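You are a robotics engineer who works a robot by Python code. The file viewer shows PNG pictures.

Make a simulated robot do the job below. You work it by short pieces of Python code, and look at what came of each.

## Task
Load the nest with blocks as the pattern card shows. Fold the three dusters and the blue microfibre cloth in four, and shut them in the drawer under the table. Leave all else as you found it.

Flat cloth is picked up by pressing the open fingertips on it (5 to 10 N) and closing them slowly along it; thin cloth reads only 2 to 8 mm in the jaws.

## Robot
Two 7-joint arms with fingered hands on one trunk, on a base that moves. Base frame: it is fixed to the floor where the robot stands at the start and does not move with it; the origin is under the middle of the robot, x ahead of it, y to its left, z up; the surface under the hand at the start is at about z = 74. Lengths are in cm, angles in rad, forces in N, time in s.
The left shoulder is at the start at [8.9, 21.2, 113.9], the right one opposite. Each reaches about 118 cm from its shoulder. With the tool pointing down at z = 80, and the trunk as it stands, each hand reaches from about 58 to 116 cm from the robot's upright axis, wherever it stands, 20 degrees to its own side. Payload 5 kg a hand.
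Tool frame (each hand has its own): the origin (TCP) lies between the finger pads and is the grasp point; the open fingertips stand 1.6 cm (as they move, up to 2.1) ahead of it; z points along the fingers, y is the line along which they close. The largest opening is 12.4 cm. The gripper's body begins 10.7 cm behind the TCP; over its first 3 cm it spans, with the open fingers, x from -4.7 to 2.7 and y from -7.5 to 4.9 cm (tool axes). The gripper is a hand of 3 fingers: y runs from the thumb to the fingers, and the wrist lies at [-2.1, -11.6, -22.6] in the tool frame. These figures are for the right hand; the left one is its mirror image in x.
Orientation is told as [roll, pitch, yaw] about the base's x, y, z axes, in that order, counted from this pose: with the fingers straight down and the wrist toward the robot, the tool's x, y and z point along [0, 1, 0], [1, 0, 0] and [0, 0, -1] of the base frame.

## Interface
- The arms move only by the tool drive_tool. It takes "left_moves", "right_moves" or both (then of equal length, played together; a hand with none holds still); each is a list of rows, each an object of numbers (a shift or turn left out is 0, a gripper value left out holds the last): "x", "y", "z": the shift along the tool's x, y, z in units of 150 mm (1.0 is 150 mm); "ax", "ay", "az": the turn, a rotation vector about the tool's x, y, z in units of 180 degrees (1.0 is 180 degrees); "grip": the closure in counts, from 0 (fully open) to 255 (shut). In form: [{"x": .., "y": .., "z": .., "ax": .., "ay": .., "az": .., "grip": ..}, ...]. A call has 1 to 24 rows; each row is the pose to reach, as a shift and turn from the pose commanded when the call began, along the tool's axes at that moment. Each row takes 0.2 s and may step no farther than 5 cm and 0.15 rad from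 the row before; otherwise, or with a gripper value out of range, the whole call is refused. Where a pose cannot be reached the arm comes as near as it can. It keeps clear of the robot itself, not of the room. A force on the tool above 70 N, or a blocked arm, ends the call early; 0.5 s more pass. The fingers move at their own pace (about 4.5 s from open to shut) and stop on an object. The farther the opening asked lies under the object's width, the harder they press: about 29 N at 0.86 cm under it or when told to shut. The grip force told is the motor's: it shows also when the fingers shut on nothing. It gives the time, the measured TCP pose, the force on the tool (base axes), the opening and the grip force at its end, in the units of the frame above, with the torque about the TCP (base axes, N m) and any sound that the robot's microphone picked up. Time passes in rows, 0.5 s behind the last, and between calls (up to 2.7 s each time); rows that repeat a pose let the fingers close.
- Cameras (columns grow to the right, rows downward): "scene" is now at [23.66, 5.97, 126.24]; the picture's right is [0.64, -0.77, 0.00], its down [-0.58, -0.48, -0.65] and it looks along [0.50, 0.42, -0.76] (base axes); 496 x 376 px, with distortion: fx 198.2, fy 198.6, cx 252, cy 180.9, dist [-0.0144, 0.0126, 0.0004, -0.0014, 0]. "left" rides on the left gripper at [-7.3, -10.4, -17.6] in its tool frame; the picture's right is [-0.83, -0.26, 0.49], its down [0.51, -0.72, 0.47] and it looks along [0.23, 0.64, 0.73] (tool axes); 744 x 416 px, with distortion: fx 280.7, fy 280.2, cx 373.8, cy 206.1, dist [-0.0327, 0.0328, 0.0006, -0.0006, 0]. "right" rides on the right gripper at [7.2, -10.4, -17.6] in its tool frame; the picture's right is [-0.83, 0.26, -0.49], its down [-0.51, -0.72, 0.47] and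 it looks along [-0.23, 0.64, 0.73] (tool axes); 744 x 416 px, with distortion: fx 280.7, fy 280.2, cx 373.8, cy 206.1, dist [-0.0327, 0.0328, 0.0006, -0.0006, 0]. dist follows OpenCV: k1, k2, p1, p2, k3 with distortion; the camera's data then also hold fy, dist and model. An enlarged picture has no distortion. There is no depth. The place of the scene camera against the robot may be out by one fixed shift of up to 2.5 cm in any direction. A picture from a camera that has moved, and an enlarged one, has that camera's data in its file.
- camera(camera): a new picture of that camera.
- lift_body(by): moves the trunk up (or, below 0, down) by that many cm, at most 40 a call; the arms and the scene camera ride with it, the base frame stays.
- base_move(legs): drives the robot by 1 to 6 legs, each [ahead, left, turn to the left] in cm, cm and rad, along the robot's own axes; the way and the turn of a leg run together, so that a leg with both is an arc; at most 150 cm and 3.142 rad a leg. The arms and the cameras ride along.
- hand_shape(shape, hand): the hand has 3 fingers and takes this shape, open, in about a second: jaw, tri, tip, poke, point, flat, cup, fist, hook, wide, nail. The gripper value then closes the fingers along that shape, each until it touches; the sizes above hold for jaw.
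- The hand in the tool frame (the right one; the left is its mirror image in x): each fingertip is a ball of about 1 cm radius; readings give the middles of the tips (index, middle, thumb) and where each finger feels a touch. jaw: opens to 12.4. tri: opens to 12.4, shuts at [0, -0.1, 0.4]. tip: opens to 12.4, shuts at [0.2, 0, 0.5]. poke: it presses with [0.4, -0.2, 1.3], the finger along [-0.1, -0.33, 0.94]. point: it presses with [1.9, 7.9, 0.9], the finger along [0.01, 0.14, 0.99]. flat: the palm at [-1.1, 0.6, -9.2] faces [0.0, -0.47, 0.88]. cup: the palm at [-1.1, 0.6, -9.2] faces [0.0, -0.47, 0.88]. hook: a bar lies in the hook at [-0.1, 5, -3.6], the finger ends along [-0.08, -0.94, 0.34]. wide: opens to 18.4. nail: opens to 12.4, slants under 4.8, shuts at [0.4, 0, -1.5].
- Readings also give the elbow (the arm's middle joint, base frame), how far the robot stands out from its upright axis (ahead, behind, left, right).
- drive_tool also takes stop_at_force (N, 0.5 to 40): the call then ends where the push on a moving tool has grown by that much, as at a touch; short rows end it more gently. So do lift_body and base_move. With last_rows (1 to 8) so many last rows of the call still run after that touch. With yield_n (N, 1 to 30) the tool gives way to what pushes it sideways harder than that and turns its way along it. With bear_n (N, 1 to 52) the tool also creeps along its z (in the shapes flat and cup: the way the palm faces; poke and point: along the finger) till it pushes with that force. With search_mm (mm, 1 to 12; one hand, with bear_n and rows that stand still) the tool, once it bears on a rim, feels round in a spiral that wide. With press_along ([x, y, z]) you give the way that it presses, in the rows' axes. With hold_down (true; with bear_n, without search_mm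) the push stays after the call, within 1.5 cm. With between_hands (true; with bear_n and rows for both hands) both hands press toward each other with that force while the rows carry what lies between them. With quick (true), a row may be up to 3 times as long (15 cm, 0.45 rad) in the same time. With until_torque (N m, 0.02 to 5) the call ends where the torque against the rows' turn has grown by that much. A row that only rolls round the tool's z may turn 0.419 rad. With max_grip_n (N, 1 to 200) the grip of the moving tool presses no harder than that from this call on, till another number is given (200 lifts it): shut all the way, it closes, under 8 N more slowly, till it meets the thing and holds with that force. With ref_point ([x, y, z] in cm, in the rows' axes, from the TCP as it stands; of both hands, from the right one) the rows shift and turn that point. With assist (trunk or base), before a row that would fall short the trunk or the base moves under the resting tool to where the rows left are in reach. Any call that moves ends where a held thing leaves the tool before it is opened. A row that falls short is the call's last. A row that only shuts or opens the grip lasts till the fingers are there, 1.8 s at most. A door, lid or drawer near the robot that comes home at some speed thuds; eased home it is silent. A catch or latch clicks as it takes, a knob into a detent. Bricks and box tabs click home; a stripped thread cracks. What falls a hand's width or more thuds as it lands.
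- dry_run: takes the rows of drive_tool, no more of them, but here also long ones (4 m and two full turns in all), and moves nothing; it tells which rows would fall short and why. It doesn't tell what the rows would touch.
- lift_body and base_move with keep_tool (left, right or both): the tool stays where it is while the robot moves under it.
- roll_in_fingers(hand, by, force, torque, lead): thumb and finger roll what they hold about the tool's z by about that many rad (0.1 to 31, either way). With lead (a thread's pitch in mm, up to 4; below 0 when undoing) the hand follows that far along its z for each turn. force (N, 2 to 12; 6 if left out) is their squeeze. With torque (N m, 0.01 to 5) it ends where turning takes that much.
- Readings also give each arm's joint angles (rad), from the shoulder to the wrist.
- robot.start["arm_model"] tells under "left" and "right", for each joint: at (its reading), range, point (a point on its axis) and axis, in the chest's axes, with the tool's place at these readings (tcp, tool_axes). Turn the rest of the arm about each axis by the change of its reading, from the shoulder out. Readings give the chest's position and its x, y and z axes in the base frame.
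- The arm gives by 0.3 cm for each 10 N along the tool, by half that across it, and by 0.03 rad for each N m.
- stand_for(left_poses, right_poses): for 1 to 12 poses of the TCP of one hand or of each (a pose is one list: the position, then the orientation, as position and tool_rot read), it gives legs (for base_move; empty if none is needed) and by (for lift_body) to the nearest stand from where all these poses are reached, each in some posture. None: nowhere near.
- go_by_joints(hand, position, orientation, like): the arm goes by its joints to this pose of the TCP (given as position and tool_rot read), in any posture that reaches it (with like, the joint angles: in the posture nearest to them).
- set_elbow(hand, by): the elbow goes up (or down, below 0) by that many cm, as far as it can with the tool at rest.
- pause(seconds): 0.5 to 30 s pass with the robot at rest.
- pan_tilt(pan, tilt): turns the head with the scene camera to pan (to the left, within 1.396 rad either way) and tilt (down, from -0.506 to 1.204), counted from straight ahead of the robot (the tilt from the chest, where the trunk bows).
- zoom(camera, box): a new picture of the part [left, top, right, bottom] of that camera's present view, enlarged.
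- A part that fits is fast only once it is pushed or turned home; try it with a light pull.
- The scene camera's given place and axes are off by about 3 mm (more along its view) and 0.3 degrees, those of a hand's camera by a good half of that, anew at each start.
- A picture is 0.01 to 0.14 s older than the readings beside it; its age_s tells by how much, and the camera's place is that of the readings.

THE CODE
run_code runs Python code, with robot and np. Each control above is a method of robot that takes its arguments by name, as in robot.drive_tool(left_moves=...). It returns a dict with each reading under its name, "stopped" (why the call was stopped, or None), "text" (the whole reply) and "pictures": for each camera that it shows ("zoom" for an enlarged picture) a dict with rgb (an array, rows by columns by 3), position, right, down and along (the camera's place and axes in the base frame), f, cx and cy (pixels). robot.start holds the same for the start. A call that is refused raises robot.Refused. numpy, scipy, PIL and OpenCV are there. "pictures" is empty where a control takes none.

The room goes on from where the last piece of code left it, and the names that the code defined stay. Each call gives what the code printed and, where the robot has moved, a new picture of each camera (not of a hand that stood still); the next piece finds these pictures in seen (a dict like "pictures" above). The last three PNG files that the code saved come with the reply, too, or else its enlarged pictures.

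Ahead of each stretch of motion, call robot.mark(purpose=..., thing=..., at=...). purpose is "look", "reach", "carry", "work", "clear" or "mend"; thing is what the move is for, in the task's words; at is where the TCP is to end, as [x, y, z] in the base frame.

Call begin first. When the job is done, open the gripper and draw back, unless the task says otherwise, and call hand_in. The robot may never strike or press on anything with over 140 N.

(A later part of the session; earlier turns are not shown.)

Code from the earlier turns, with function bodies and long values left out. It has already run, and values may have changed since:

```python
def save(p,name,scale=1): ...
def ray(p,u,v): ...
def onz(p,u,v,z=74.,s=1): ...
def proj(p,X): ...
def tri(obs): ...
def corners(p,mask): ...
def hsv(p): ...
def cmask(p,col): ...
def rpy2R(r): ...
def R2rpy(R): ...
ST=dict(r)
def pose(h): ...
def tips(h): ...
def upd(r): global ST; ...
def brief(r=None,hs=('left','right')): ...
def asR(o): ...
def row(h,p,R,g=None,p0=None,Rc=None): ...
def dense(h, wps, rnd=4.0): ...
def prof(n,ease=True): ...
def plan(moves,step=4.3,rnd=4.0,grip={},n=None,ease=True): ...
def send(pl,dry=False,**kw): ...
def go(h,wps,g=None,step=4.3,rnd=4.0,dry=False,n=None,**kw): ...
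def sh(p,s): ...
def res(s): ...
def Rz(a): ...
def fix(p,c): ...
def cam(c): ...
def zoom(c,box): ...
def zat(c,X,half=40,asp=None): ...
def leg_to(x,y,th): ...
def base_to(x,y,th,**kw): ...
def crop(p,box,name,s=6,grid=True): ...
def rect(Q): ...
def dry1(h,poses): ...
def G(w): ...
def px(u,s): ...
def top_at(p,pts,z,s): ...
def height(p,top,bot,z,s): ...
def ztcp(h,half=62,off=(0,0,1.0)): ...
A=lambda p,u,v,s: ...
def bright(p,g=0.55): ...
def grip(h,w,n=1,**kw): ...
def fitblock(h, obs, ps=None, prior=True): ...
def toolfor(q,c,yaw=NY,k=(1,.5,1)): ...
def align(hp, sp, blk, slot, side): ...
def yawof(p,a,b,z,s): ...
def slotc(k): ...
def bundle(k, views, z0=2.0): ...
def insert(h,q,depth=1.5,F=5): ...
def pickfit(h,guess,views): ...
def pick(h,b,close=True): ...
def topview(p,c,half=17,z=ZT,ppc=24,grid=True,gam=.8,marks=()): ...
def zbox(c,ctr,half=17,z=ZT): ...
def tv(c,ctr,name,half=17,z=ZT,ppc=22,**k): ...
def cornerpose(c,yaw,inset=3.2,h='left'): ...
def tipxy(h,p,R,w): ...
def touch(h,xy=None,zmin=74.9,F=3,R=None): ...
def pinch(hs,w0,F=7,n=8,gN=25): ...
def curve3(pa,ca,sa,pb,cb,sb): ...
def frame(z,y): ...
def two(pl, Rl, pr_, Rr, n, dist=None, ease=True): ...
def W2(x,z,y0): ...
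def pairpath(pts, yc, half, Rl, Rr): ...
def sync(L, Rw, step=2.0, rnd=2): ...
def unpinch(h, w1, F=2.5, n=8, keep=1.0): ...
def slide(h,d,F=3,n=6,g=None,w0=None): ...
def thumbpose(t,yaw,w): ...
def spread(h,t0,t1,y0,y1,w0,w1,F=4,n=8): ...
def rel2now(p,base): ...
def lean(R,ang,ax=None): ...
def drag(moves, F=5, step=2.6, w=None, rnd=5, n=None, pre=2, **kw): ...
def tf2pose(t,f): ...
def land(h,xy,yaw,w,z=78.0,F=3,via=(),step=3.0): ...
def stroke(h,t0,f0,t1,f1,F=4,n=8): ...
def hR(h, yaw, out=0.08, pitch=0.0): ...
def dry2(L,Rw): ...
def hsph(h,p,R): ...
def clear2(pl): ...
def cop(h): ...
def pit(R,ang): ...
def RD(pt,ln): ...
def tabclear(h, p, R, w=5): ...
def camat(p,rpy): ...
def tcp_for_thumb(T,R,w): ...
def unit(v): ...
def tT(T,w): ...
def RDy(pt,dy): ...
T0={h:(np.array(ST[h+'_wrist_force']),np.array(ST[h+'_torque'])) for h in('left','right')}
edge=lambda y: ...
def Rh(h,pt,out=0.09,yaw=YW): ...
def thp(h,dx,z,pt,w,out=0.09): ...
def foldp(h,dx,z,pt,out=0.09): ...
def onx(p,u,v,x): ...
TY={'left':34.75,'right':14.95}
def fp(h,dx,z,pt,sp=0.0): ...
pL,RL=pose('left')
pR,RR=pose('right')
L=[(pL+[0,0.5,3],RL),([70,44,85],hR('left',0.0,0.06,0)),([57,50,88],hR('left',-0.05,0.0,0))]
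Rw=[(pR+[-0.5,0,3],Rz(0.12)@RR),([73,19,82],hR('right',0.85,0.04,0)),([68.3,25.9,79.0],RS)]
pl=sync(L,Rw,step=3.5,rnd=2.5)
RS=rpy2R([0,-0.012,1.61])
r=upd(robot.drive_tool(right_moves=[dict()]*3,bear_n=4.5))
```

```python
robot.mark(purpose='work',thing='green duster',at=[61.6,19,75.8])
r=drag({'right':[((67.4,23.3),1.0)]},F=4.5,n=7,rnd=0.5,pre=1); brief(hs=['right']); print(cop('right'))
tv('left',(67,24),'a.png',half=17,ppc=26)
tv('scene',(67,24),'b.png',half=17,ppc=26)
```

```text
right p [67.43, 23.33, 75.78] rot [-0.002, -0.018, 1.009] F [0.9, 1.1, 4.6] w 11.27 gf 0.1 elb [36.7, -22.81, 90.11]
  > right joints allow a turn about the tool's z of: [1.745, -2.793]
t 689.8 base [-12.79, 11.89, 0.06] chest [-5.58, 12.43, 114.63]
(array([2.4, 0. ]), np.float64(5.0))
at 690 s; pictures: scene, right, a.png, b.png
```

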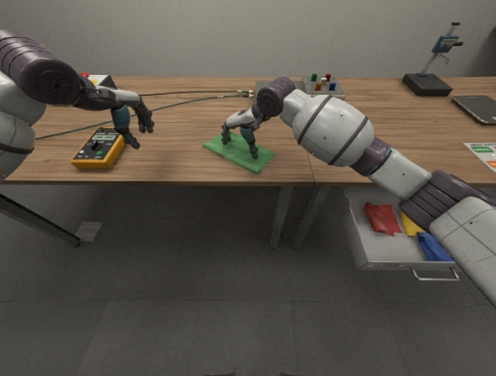

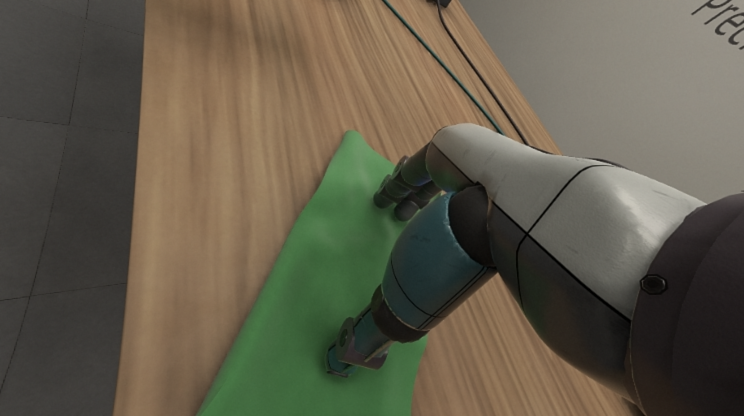

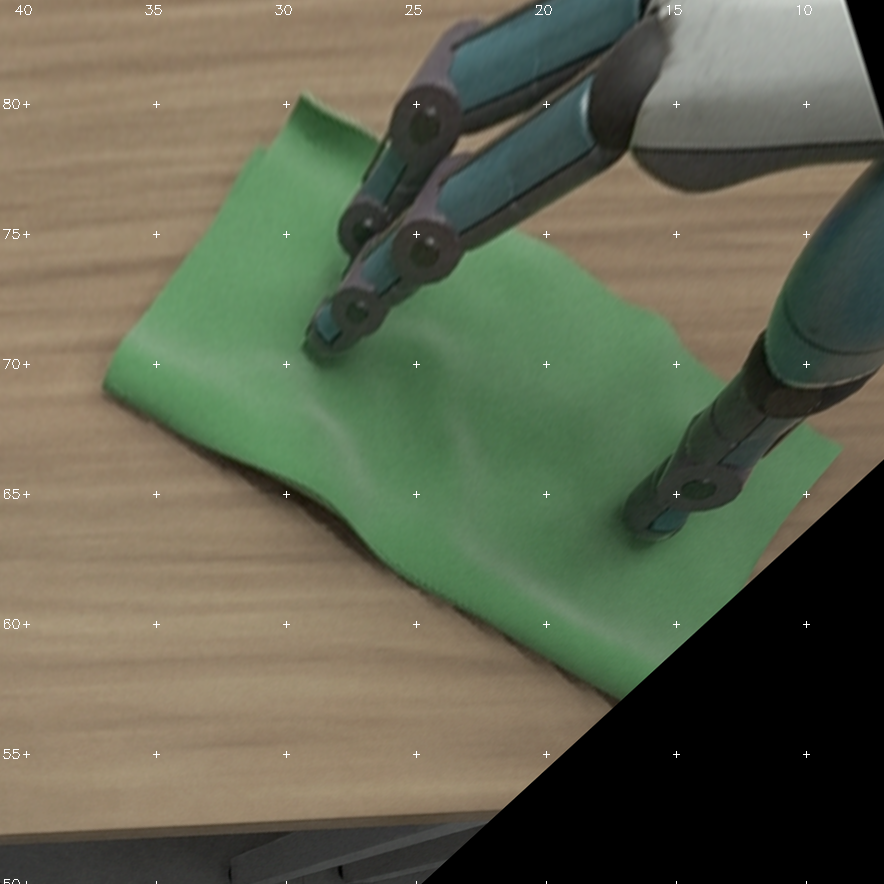

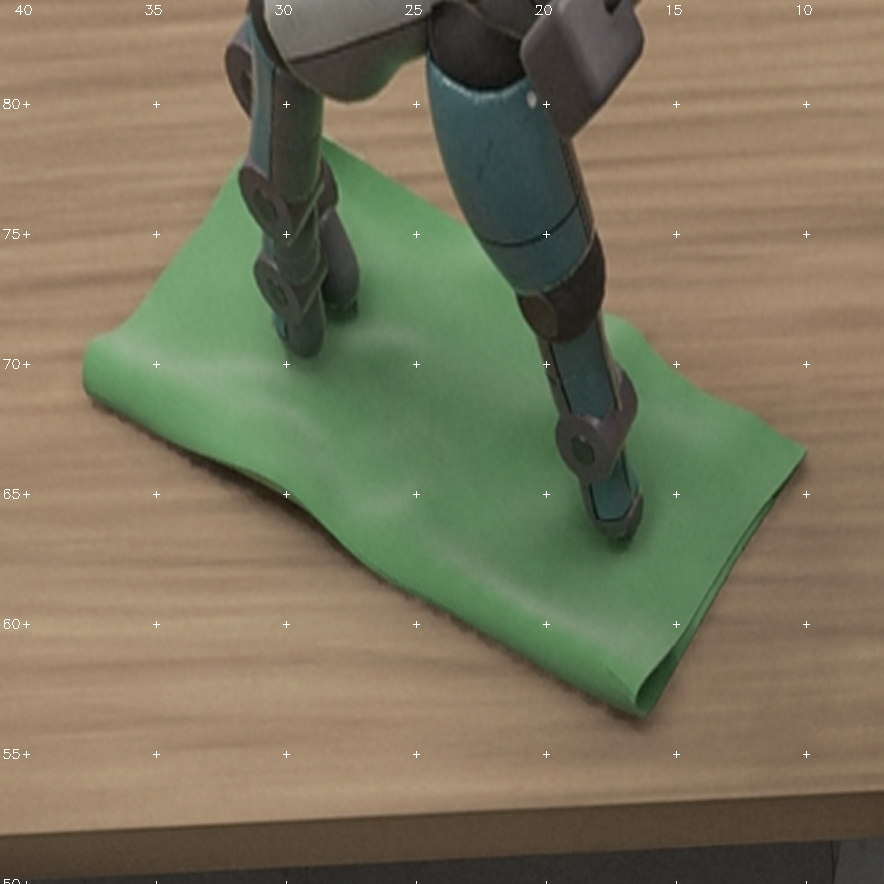

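```python
r=drag({'right':[((66.6,20.8),0.45),((65.2,19.5),0.12),((63.5,19.1),0.055),((61.35,19.0),0.055)]},F=4.5,n=15,rnd=1.5,pre=1); brief(hs=['right']); print(cop('right')); print(tips('right'))
ps=zat('scene',[53,19,73],36); save(ps,'a.png',1.6)
tv('left',(62,21),'b.png',half=17,ppc=26)
```

```text
right p [61.33, 19.01, 75.76] rot [-0.005, -0.014, 0.052] F [2.5, 0.5, 5.5] w 11.12 gf 0.0 elb [32.72, -21.99, 83.98]
  > right joints allow a turn about the tool's z of: [0.524, -4.014]
t 693.5 base [-12.79, 11.89, 0.06] chest [-5.59, 12.45, 114.63]
(array([-2. , -0.8]), np.float64(5.9))
[[68.05  20.269 75.36 ]
 [68.161 17.741 75.383]
 [55.081 18.763 75.262]]
at 694 s; pictures: scene, right, a.png, b.png
```

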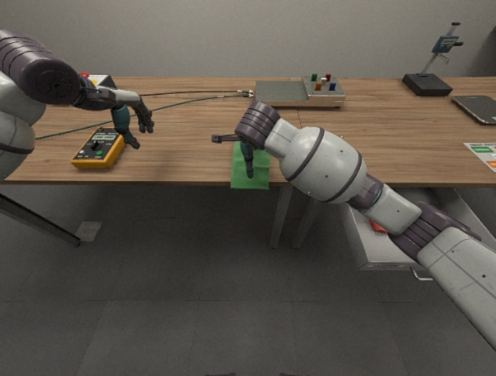

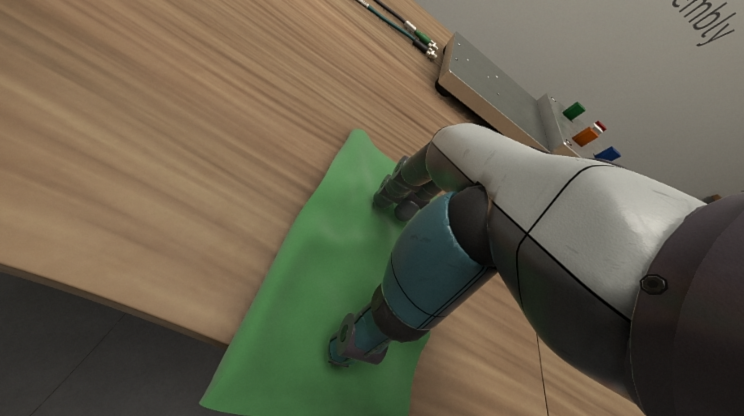

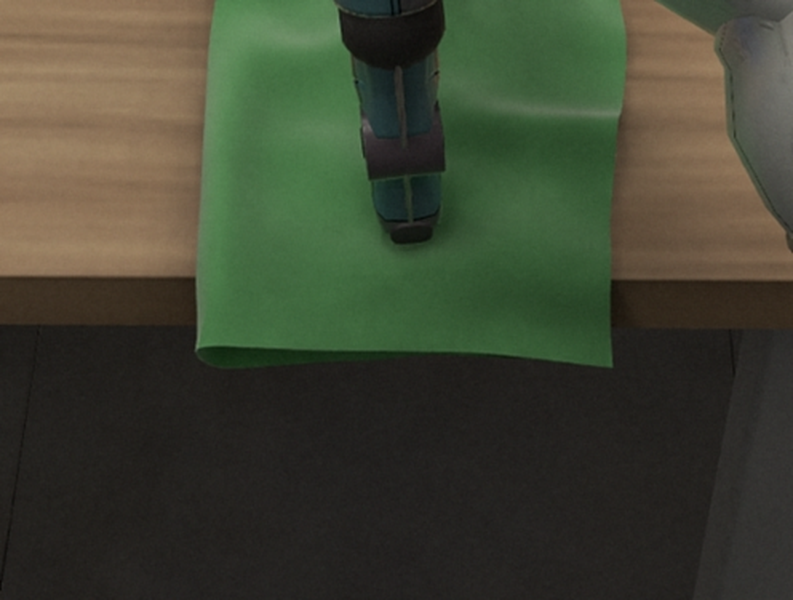

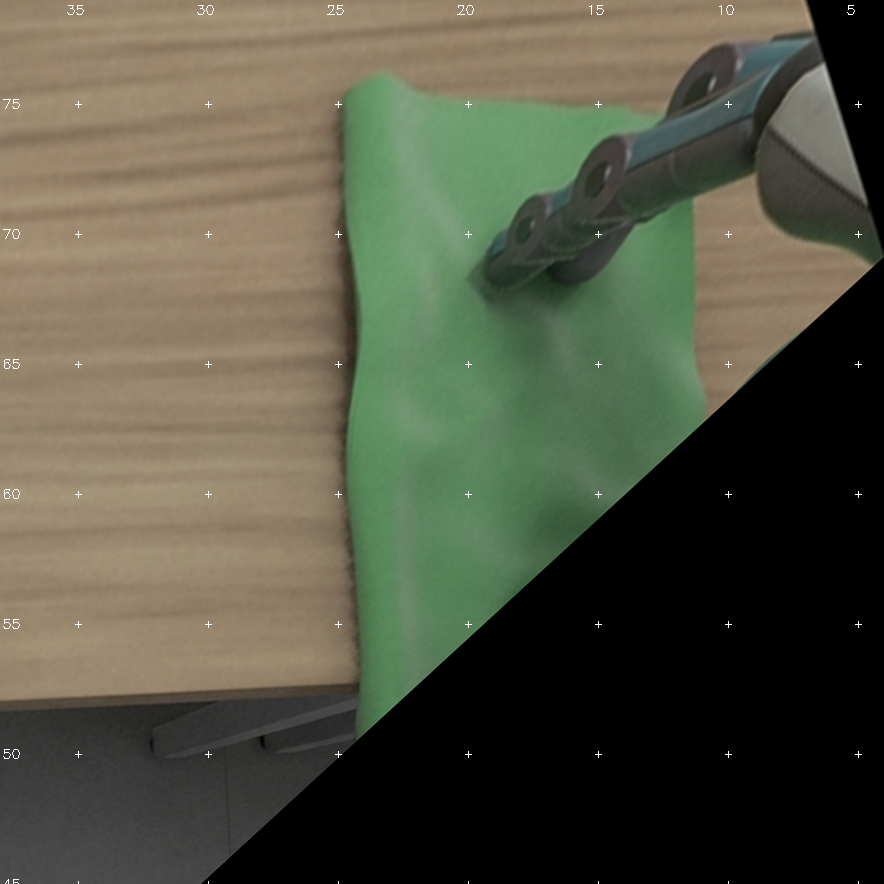

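```python
TY['right']=18.5
h='right'; p,R=pose(h)
wps=[(p+[-0.6,0,2.2],R),thp(h,-2.5,78.2,-0.45,7,0),thp(h,-7.0,75.5,-0.9,5.5,0),thp(h,-6.0,70.2,-1.2,5.5,0)]
pl=plan({h:wps},3.0,2,{h:G(5.5)})
r=send(pl,dry=True); print([round(tabclear(h,a,b),1) for a,b,c in pl[h]])
if 'every row' in r['text']:
    robot.mark(purpose='reach',thing='green duster',at=[float(x) for x in wps[-1][0]])
    r=send(pl); brief(hs=[h]); print(tips(h))
ps=zat('scene',[53,19,73],36); save(ps,'a.png',1.6)
pr_=zoom('right',[200,130,480,340]); save(pr_,'b.png',1.3)
tv('scene',(62,19),'c.png',half=15,ppc=28)
```

```text
every row is in reach
right fingertips at the last pose, as now bent (base frame): [[50.9, 19.3, 79.7], [51.0, 16.8, 79.7], [46.2, 18.2, 67.8]]
[6.0, 6.7, 6.8, 7.0, 7.4, 7.9, 8.3, 8.5, 8.9, 9.5, 10.3, 10.6, 10.2, 9.3, 8.7, 8.4]
right p [48.0, 18.23, 73.67] rot [-0.002, -1.195, 0.053] F [1.2, -0.1, -0.3] w 5.58 gf 0.0 elb [20.92, -29.01, 77.11]
  > right joints allow a turn about the tool's z of: [2.618, -4.887]
t 697.5 base [-12.79, 11.89, 0.06] chest [-5.54, 12.46, 114.65]
[[49.775 19.224 76.928]
 [49.924 16.839 76.972]
 [46.854 18.219 70.058]]
at 698 s; pictures: scene, right, a.png, b.png, c.png
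```

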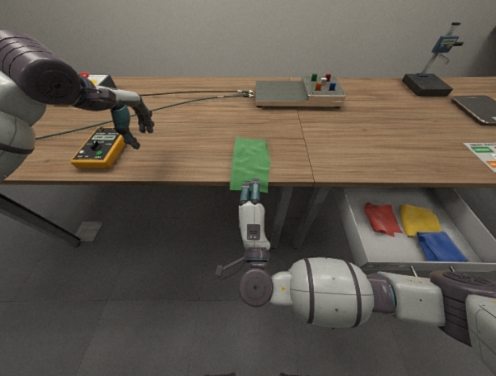

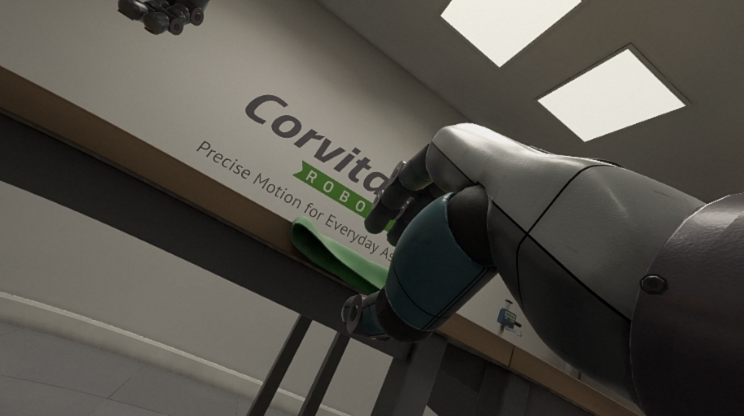

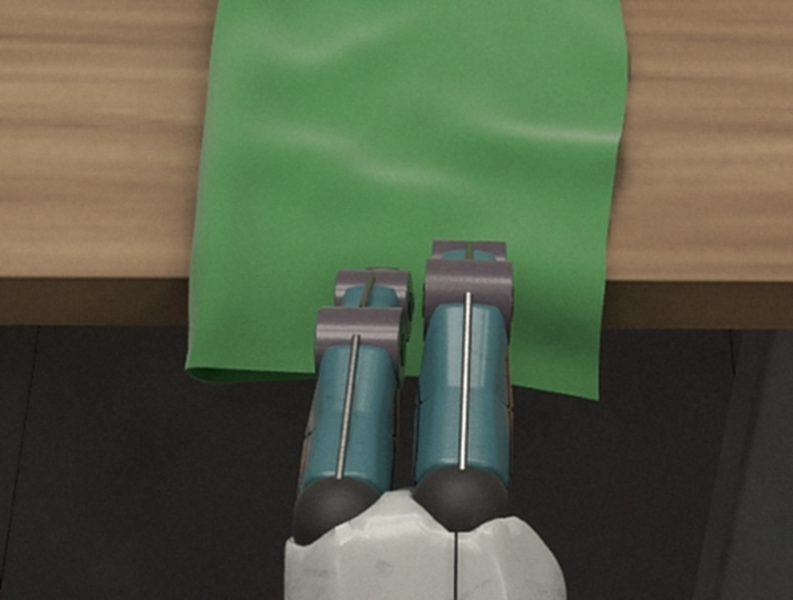

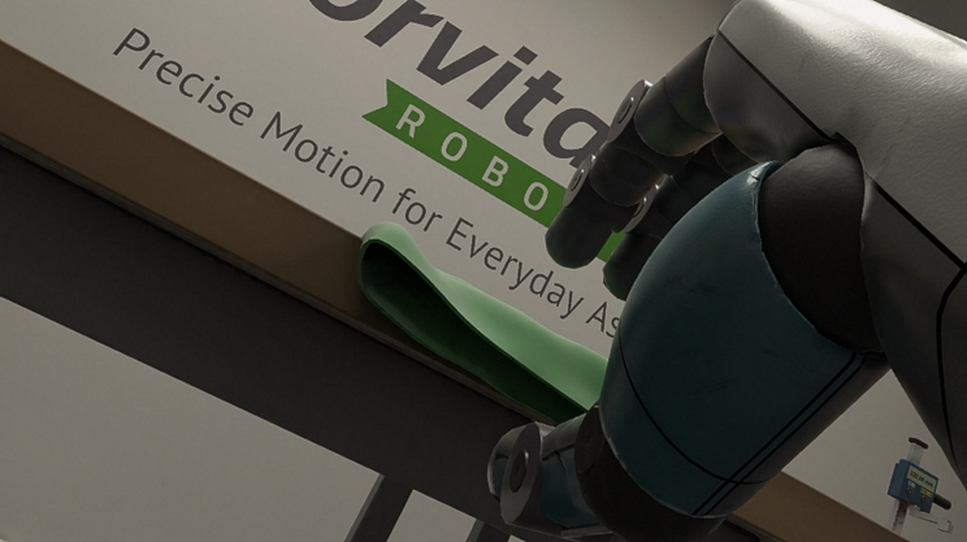

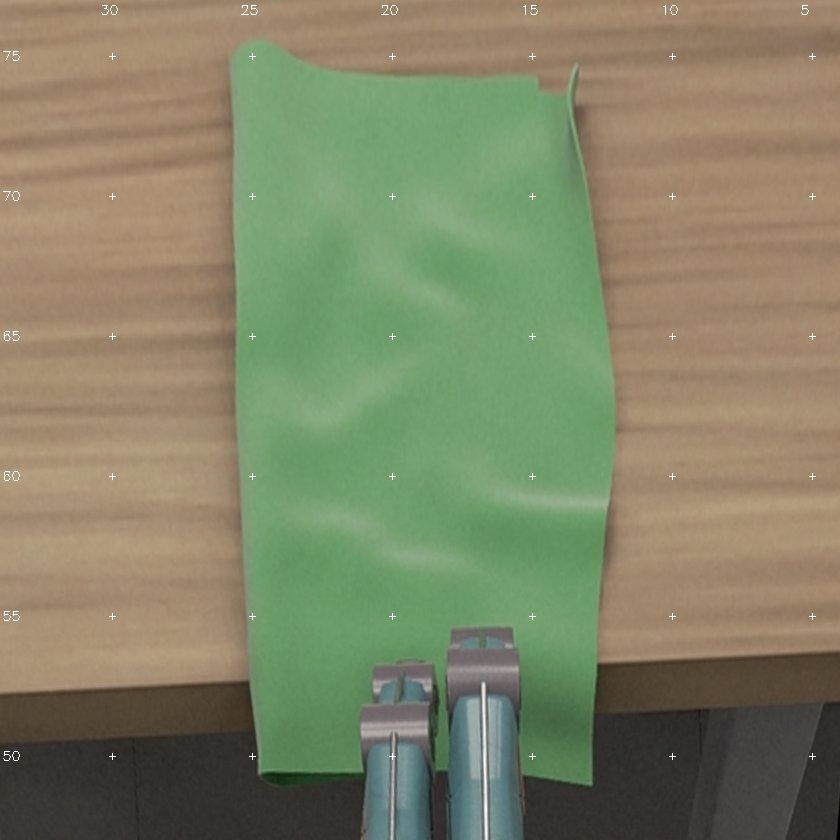

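```python
print([onx(pr_,px(u,1.3),px(v,1.3),50.4).round(1) for u,v in[(362,280),(450,362),(530,408),(555,420),(520,372)]])
TY['right']=18.7
sq=[(-4.4,70.1,5.5),(-2.7,70.1,5.4),(-1.7,70.3,5.1),(-1.55,70.9,4.6),(-1.65,71.6,4.0),(-1.8,72.3,3.4),(-1.85,72.9,2.8),(-1.85,73.3,2.2)]
pl={h:[(*thp(h,dx,z,-1.2,w,0),G(w)) for dx,z,w in sq]}
robot.mark(purpose='reach',thing='green duster',at=[float(x) for x in pl['right'][-1][0]])
r=send(pl,stop_at_force=9); brief(hs=[h]); print(tips(h))
ps=zat('scene',[53,19,73],36); save(ps,'a.png',1.6)
pr_=zoom('right',[240,160,480,340]); save(pr_,'b.png',1.3)
```

```text
[array([50.4, 24.5, 72.6]), array([50.4, 20.9, 71.7]), array([50.4, 17.9, 71.5]), array([50.4, 17. , 71.6]), array([50.4, 18.7, 72.4])]
right p [51.63, 18.69, 75.49] rot [-0.004, -1.203, 0.063] F [1.5, -0.1, 0.0] w 2.65 gf 5.3 elb [22.59, -28.69, 77.99]
  > right joints allow a turn about the tool's z of: [2.793, -4.887]
t 700.8 base [-12.79, 11.89, 0.06] chest [-5.53, 12.46, 114.62]
[[52.731 19.529 77.136]
 [52.869 17.314 77.405]
 [51.05  18.682 73.291]]
at 701 s; pictures: scene, right, a.png, b.png
```

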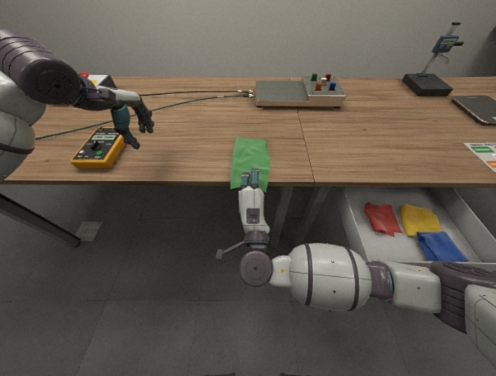

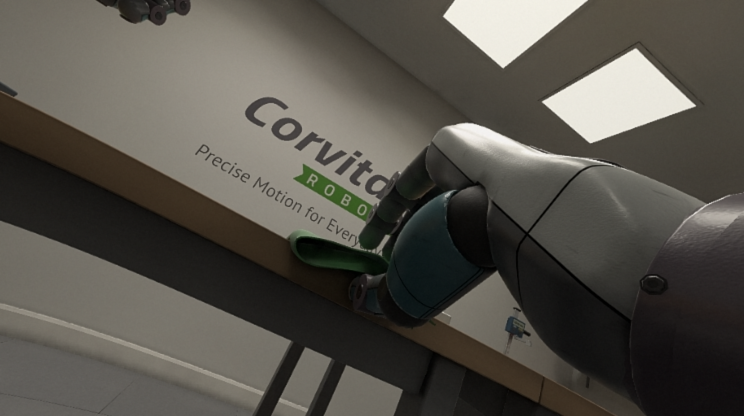

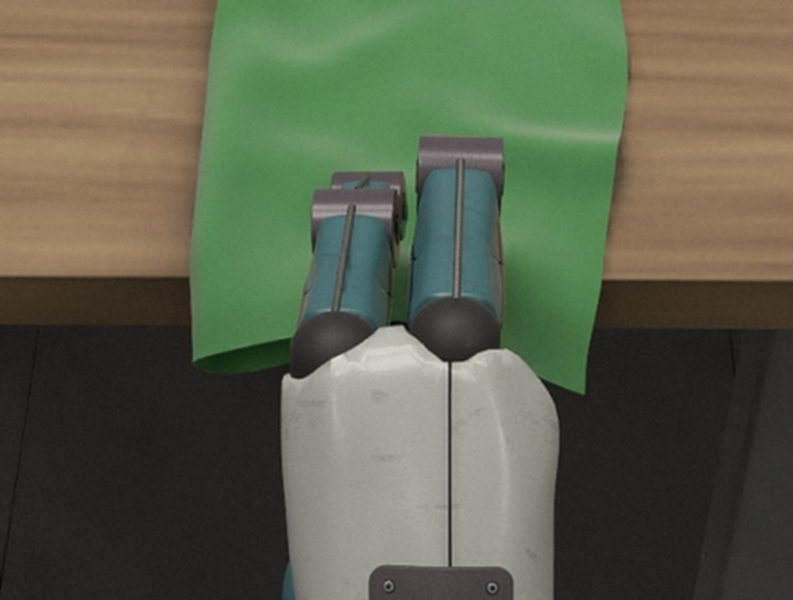

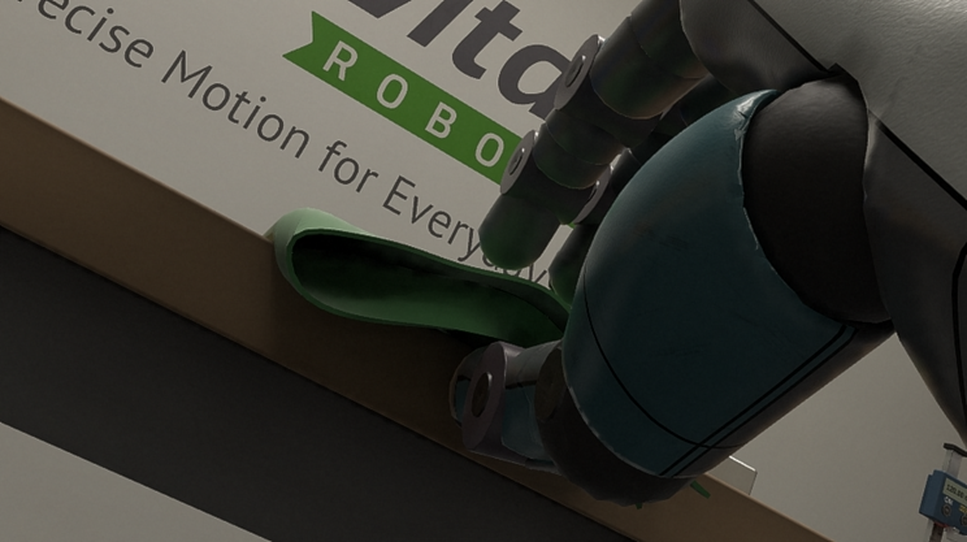

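```python
robot.mark(purpose='work',thing='green duster',at=[51.5,18.7,75])
sq=[(-1.8,73.5,1.6),(-1.75,73.6,1.0),(-1.7,73.7,0.4),(-1.7,73.8,0.2),(-1.7,73.8,0.2),(-1.7,73.8,0.2),(-1.7,73.8,0.2)]
pl={h:[(*thp(h,dx,z,-1.2,w,0),255) for dx,z,w in sq]}
r=send(pl,max_grip_n=12); brief(hs=[h]); print(tips(h))
pr_=zoom('right',[240,160,480,340]); save(pr_,'b.png',1.3)
tv('scene',(47,-38),'a.png',half=24,z=58.0,ppc=19)
pd=zat('scene',[47,-38,58],85); save(pd,'c.png',1.8)
```

```text
right p [51.36, 18.61, 74.98] rot [-0.005, -1.202, 0.056] F [0.9, -0.3, -0.3] w 0.0 gf 11.7 elb [22.72, -28.61, 78.0]
  > left_mean force: [-0.06, 0.0, 0.01]
  > right_mean force: [0.86, -0.23, -0.28]
  > right joints allow a turn about the tool's z of: [2.618, -4.887]
t 702.7 base [-12.79, 11.89, 0.06] chest [-5.53, 12.46, 114.58]
[[51.996 19.564 75.196]
 [52.125 17.058 75.34 ]
 [51.291 18.644 73.558]]
at 703 s; pictures: scene, right, b.png, a.png, c.png
```

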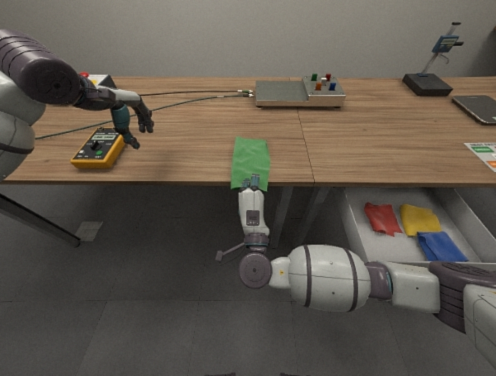

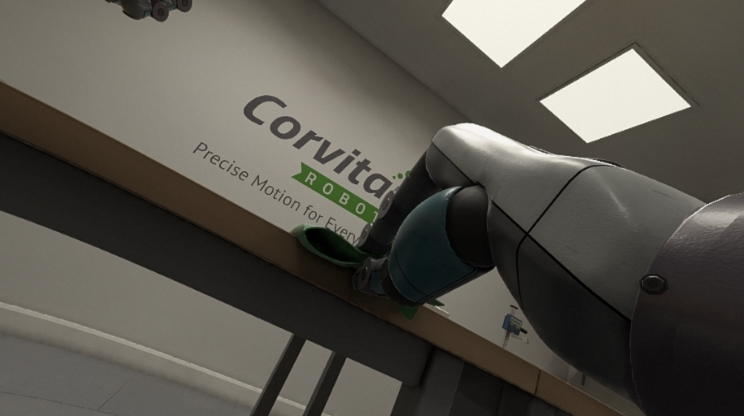

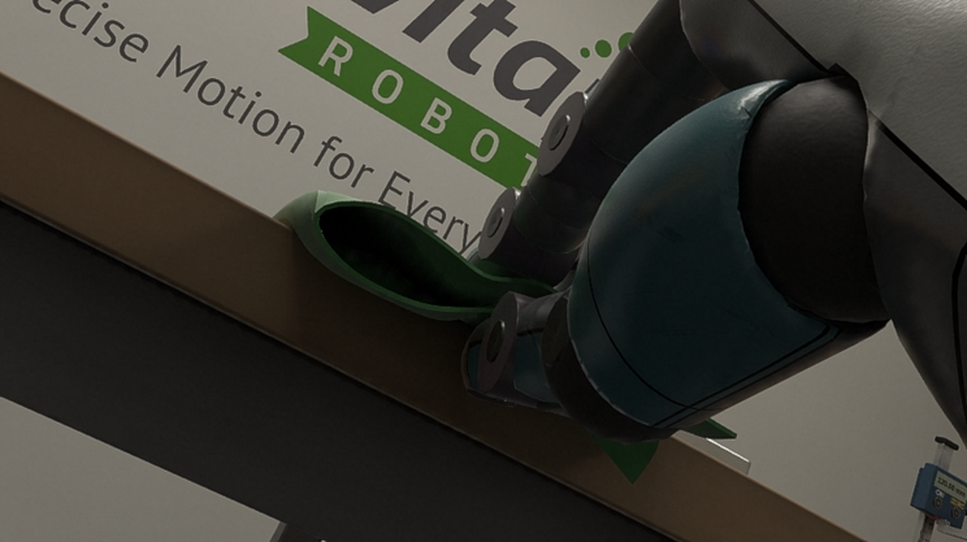

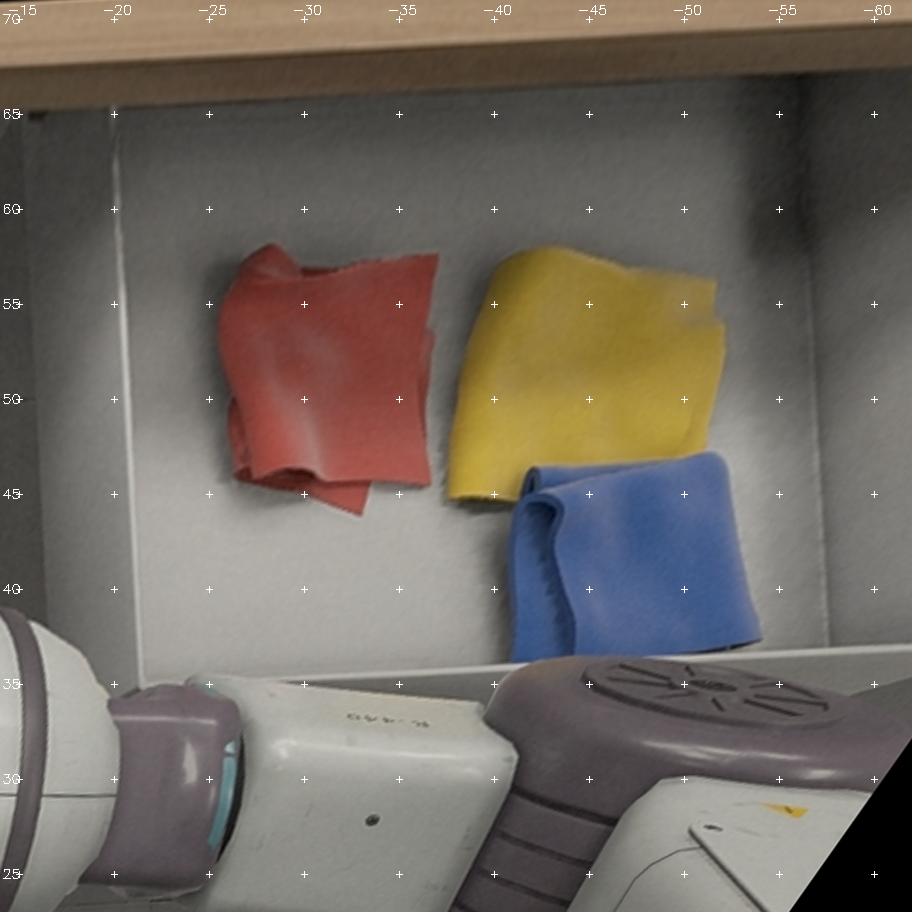

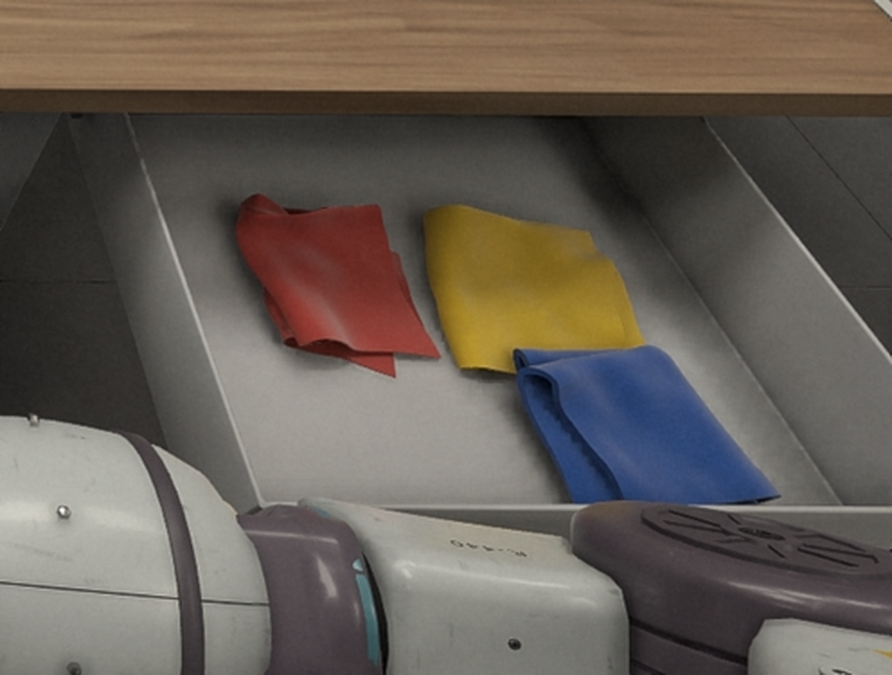

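```python
wps=[([52.8,18.7,80],[0,-0.9,0.055]),([56.5,18.9,87],[0,-0.45,0.055]),([61,19,94],[0,-0.1,0.08]),([62,17,100],[0,0,0.2]),([57,5,101],[0,0,0.65]),([46,-14,99],[0,0,1.3]),([41.2,-25,93],[0,0,1.626]),([41,-26.5,85],[0,0,1.626])]
pl=plan({h:wps},3.0,4)
r=send(pl,dry=True); print(len(pl[h]))
if 'every row' in r['text']:
    robot.mark(purpose='carry',thing='green duster',at=[41,-26.5,85])
    r=send(pl); brief(hs=[h]); print(ST['right_joint angles'])
pd=zat('scene',[43,-28,68],95); save(pd,'a.png',1.8)
save(cam('right'),'b.png',1.4)
```

```text
every row is in reach
right fingertips at the last pose, as now bent (base frame): [[40.2, -26.1, 84.3], [42.7, -25.9, 84.4], [41.2, -27.9, 84.4]]
35
right p [40.88, -26.51, 85.16] rot [0.001, 0.003, 1.622] F [0.6, 0.1, -0.5] w 0.0 gf 11.8 elb [3.08, -55.49, 105.31]
  > right joints allow a turn about the tool's z of: [2.269, -2.269]
t 710.8 base [-12.79, 11.89, 0.06] chest [-5.51, 12.47, 114.58]
[0.522, 1.4, 0.061, 2.021, 2.0, -1.372, -1.171]
at 712 s; pictures: scene, right, a.png, b.png
```

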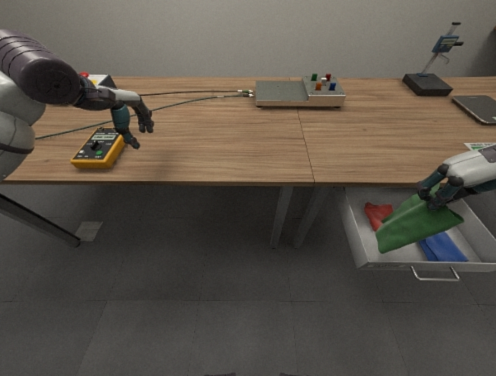

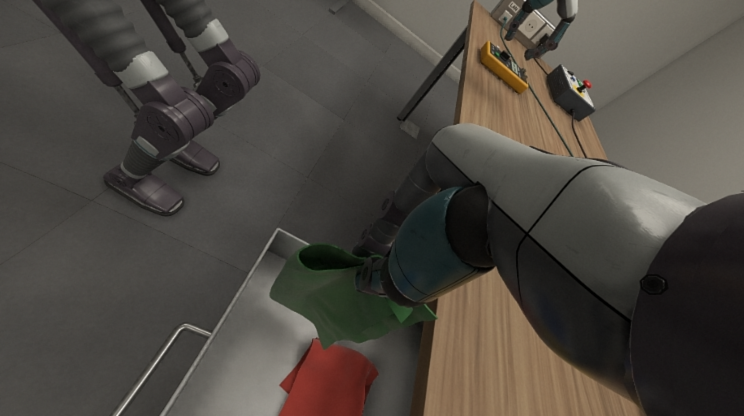

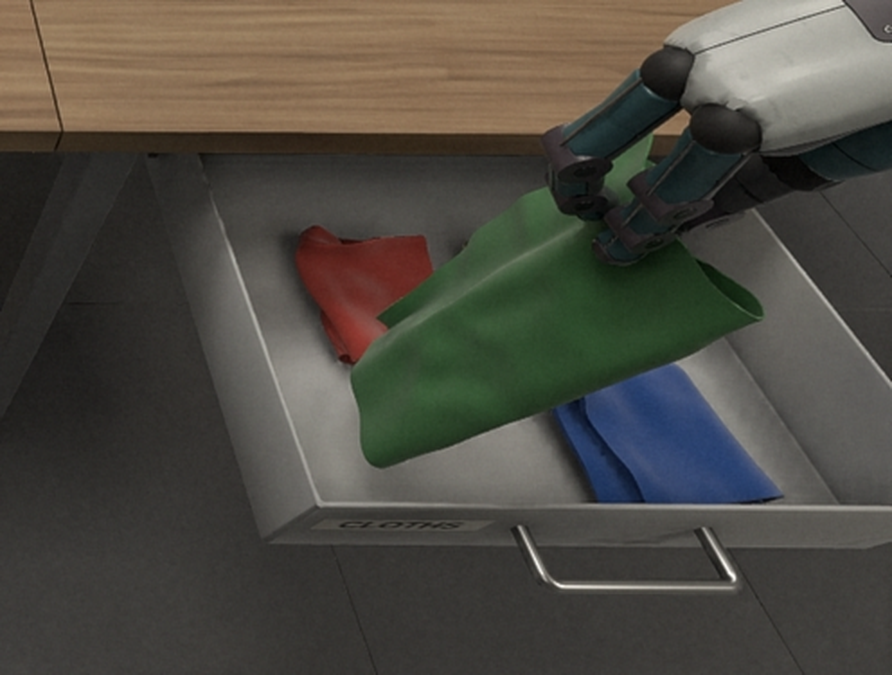

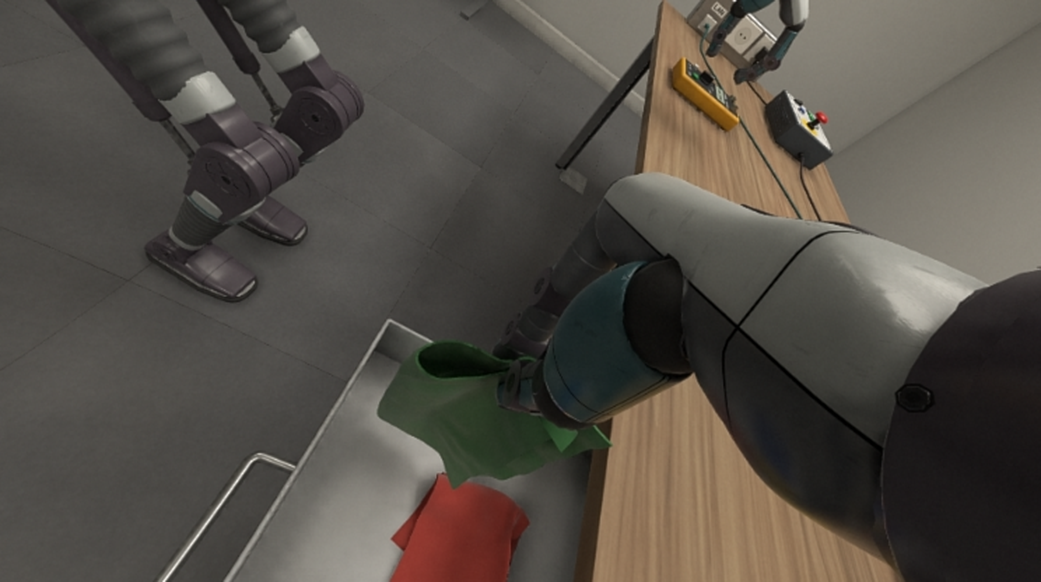

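```python
cr=cam('right'); zr=zoom('right',[240,205,460,375]); save(zr,'b.png',1.4); 
print('wall corner',tri([A(pd,318,503,1.8),A(cr,390,321,1.4)]))
print('fold low',tri([A(pd,375,465,1.8),A(cr,379,412,1.4)]))
print('hem low',tri([A(pd,380,317,1.8),A(cr,453,487,1.4)]))
print('fold top',tri([A(pd,762,312,1.8),A(cr,418,355,1.4)]))
print('red tip',tri([A(pd,395,377,1.8),A(cr,391,540,1.4)]))
zs=zat('scene',[41,-26,66],45); save(zs,'a.png',1.7)
```

```text
wall corner (array([ 32.695, -17.611,  64.868]), [0.012448261002733009, 0.012448261002737849])
fold low (array([ 36.851, -24.685,  60.569]), [0.05055932006277258, 0.0505593200627899])
hem low (array([ 47.046, -27.898,  62.071]), [0.4071372165668563, 0.40713721656685575])
fold top (array([ 35.566, -29.168,  85.836]), [0.17916008552729623, 0.1791600855272991])
red tip (array([ 45.877, -33.059,  53.826]), [0.7525086291515831, 0.7525086291515923])
at 712 s; pictures: b.png, a.png
```

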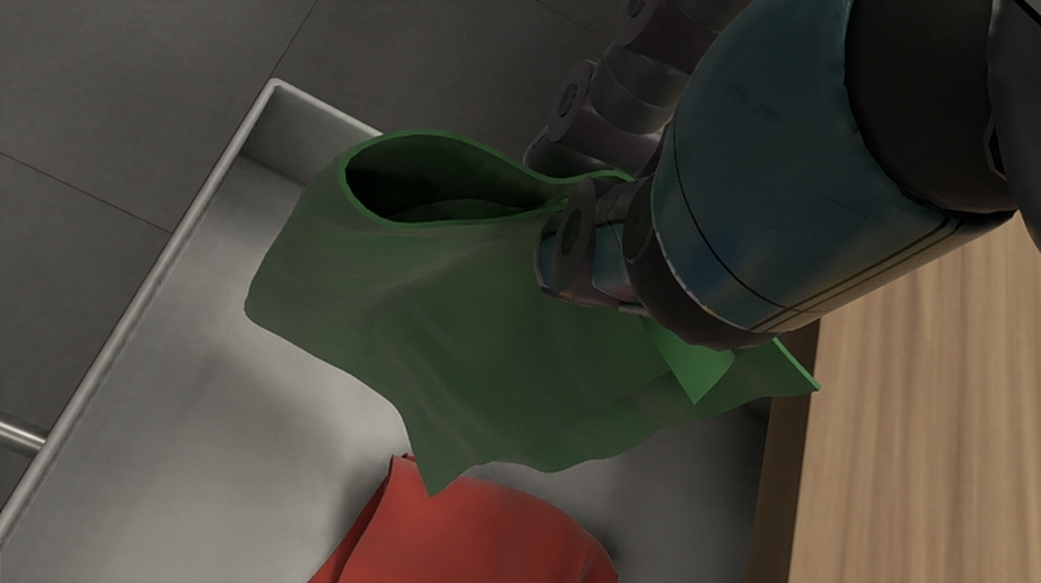

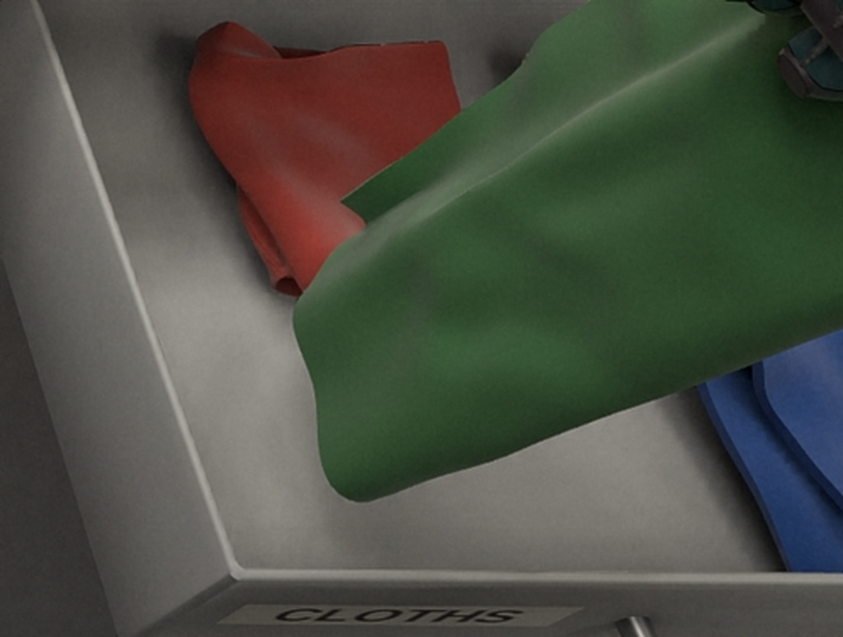

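```python
XD=lambda y:39.8+0.055*(-26-y)
P=lambda y,z,pt,dy=0,dx=0:(np.array([XD(y)+dx,y,z]),RDy(pt,dy))
wps=[P(-23.0,83.6,0),P(-23.0,81.6,-0.03),P(-25.5,79.6,-0.1),P(-29.5,76.6,-0.15),P(-34,72.8,-0.18),P(-38.6,68.6,-0.15)]
pl=plan({h:wps},1.8,1.2)
print(dry1(h,wps+[P(-35,67,0.15),P(-31,64,0.35),P(-28,61,0.48),P(-24.5,62,0.05)]))
robot.mark(purpose='work',thing='green duster',at=[float(x) for x in wps[-1][0]])
r=send(pl); brief(hs=[h])
pd=zat('scene',[42,-32,62],55); save(pd,'a.png',1.8)
save(cam('right'),'b.png',1.4)
```

```text
every row is in reach
right p [40.61, -38.65, 68.59] rot [0.0, -0.152, 1.629] F [0.5, 0.2, -0.5] w 0.0 gf 11.2 elb [-0.08, -53.41, 96.52]
  > right joints allow a turn about the tool's z of: [4.014, -1.745]
t 715.2 base [-12.79, 11.89, 0.06] chest [-5.5, 12.47, 114.55]
at 715 s; pictures: scene, right, a.png, b.png
```

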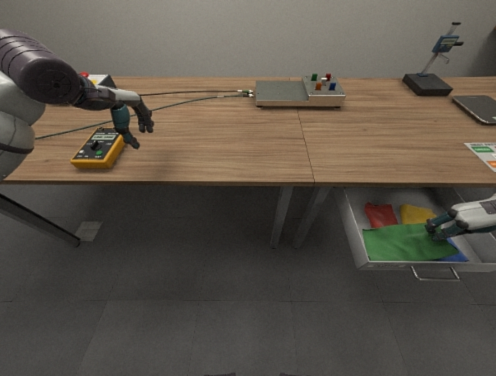

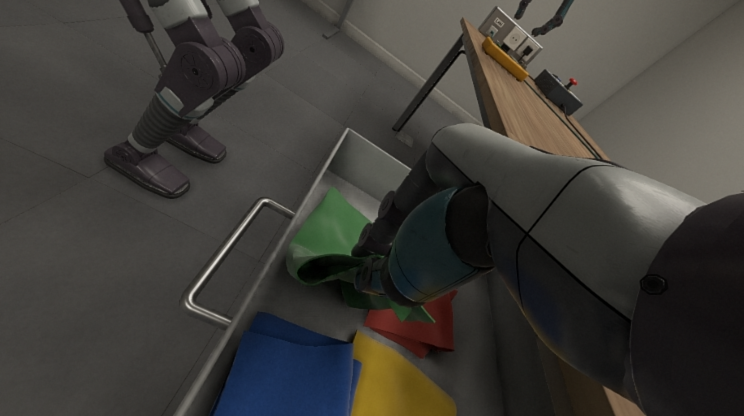

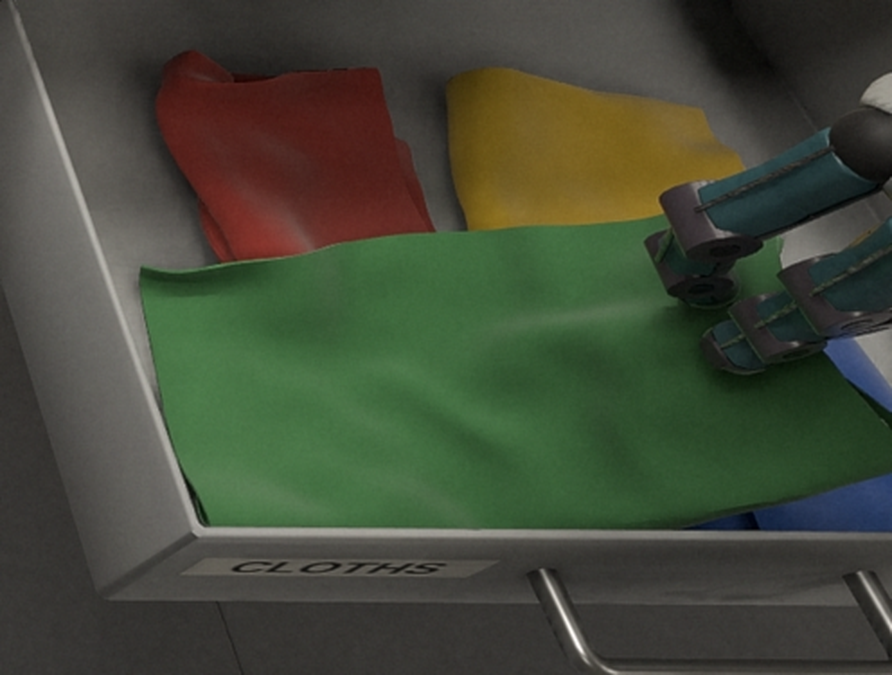

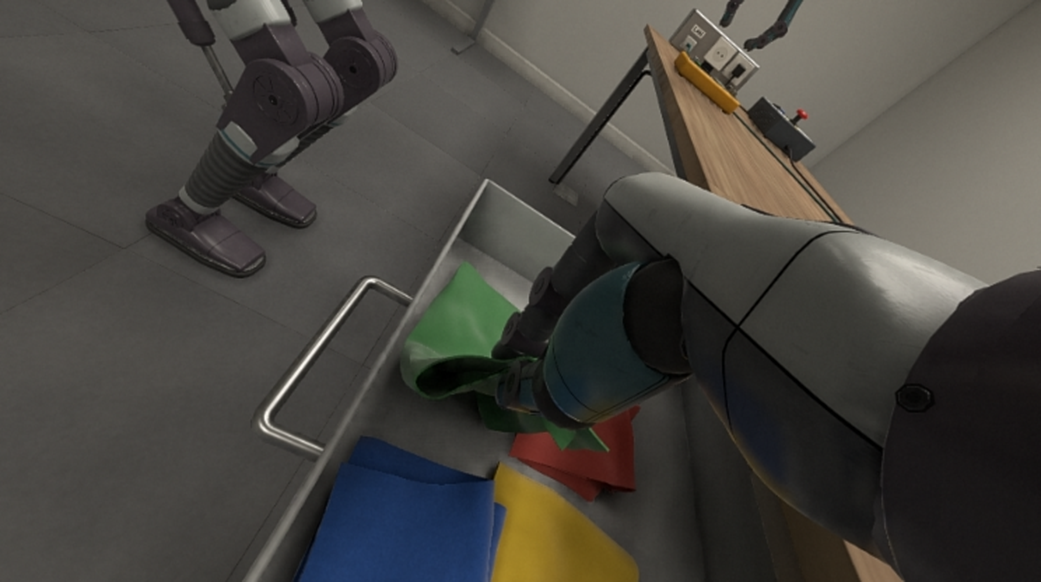

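```python
cr=cam('right')
for z in(57.7,58.5,59.3):
    print(z,onz(pd,px(142,1.8),px(270,1.8),z),onz(pd,px(146,1.8),px(305,1.8),z),onz(pd,px(172,1.8),px(440,1.8),z),onz(cr,px(467,1.4),px(262,1.4),z),onz(cr,px(515,1.4),px(308,1.4),z))
print(onz(cr,px(403,1.4),px(362,1.4),59),onz(cr,px(485,1.4),px(428,1.4),57.6),onz(cr,px(362,1.4),px(437,1.4),58))
zr=zoom('right',[260,165,480,345]); save(zr,'b.png',1.4)
```

```text
57.7 [ 46.35  -22.738  57.7  ] [ 44.674 -22.434  57.7  ] [ 38.664 -21.78   57.7  ] [ 35.357 -21.343  57.7  ] [ 41.899 -23.208  57.7  ]
58.5 [ 45.953 -22.28   58.5  ] [ 44.298 -21.98   58.5  ] [ 38.359 -21.334  58.5  ] [ 35.316 -22.265  58.5  ] [ 41.662 -24.075  58.5  ]
59.3 [ 45.557 -21.823  59.3  ] [ 43.922 -21.526  59.3  ] [ 38.055 -20.888  59.3  ] [ 35.276 -23.188  59.3  ] [ 41.425 -24.941  59.3  ]
[ 35.11  -35.929  59.   ] [ 43.151 -36.429  57.6  ] [ 35.433 -41.449  58.   ]
at 715 s; pictures: b.png
```

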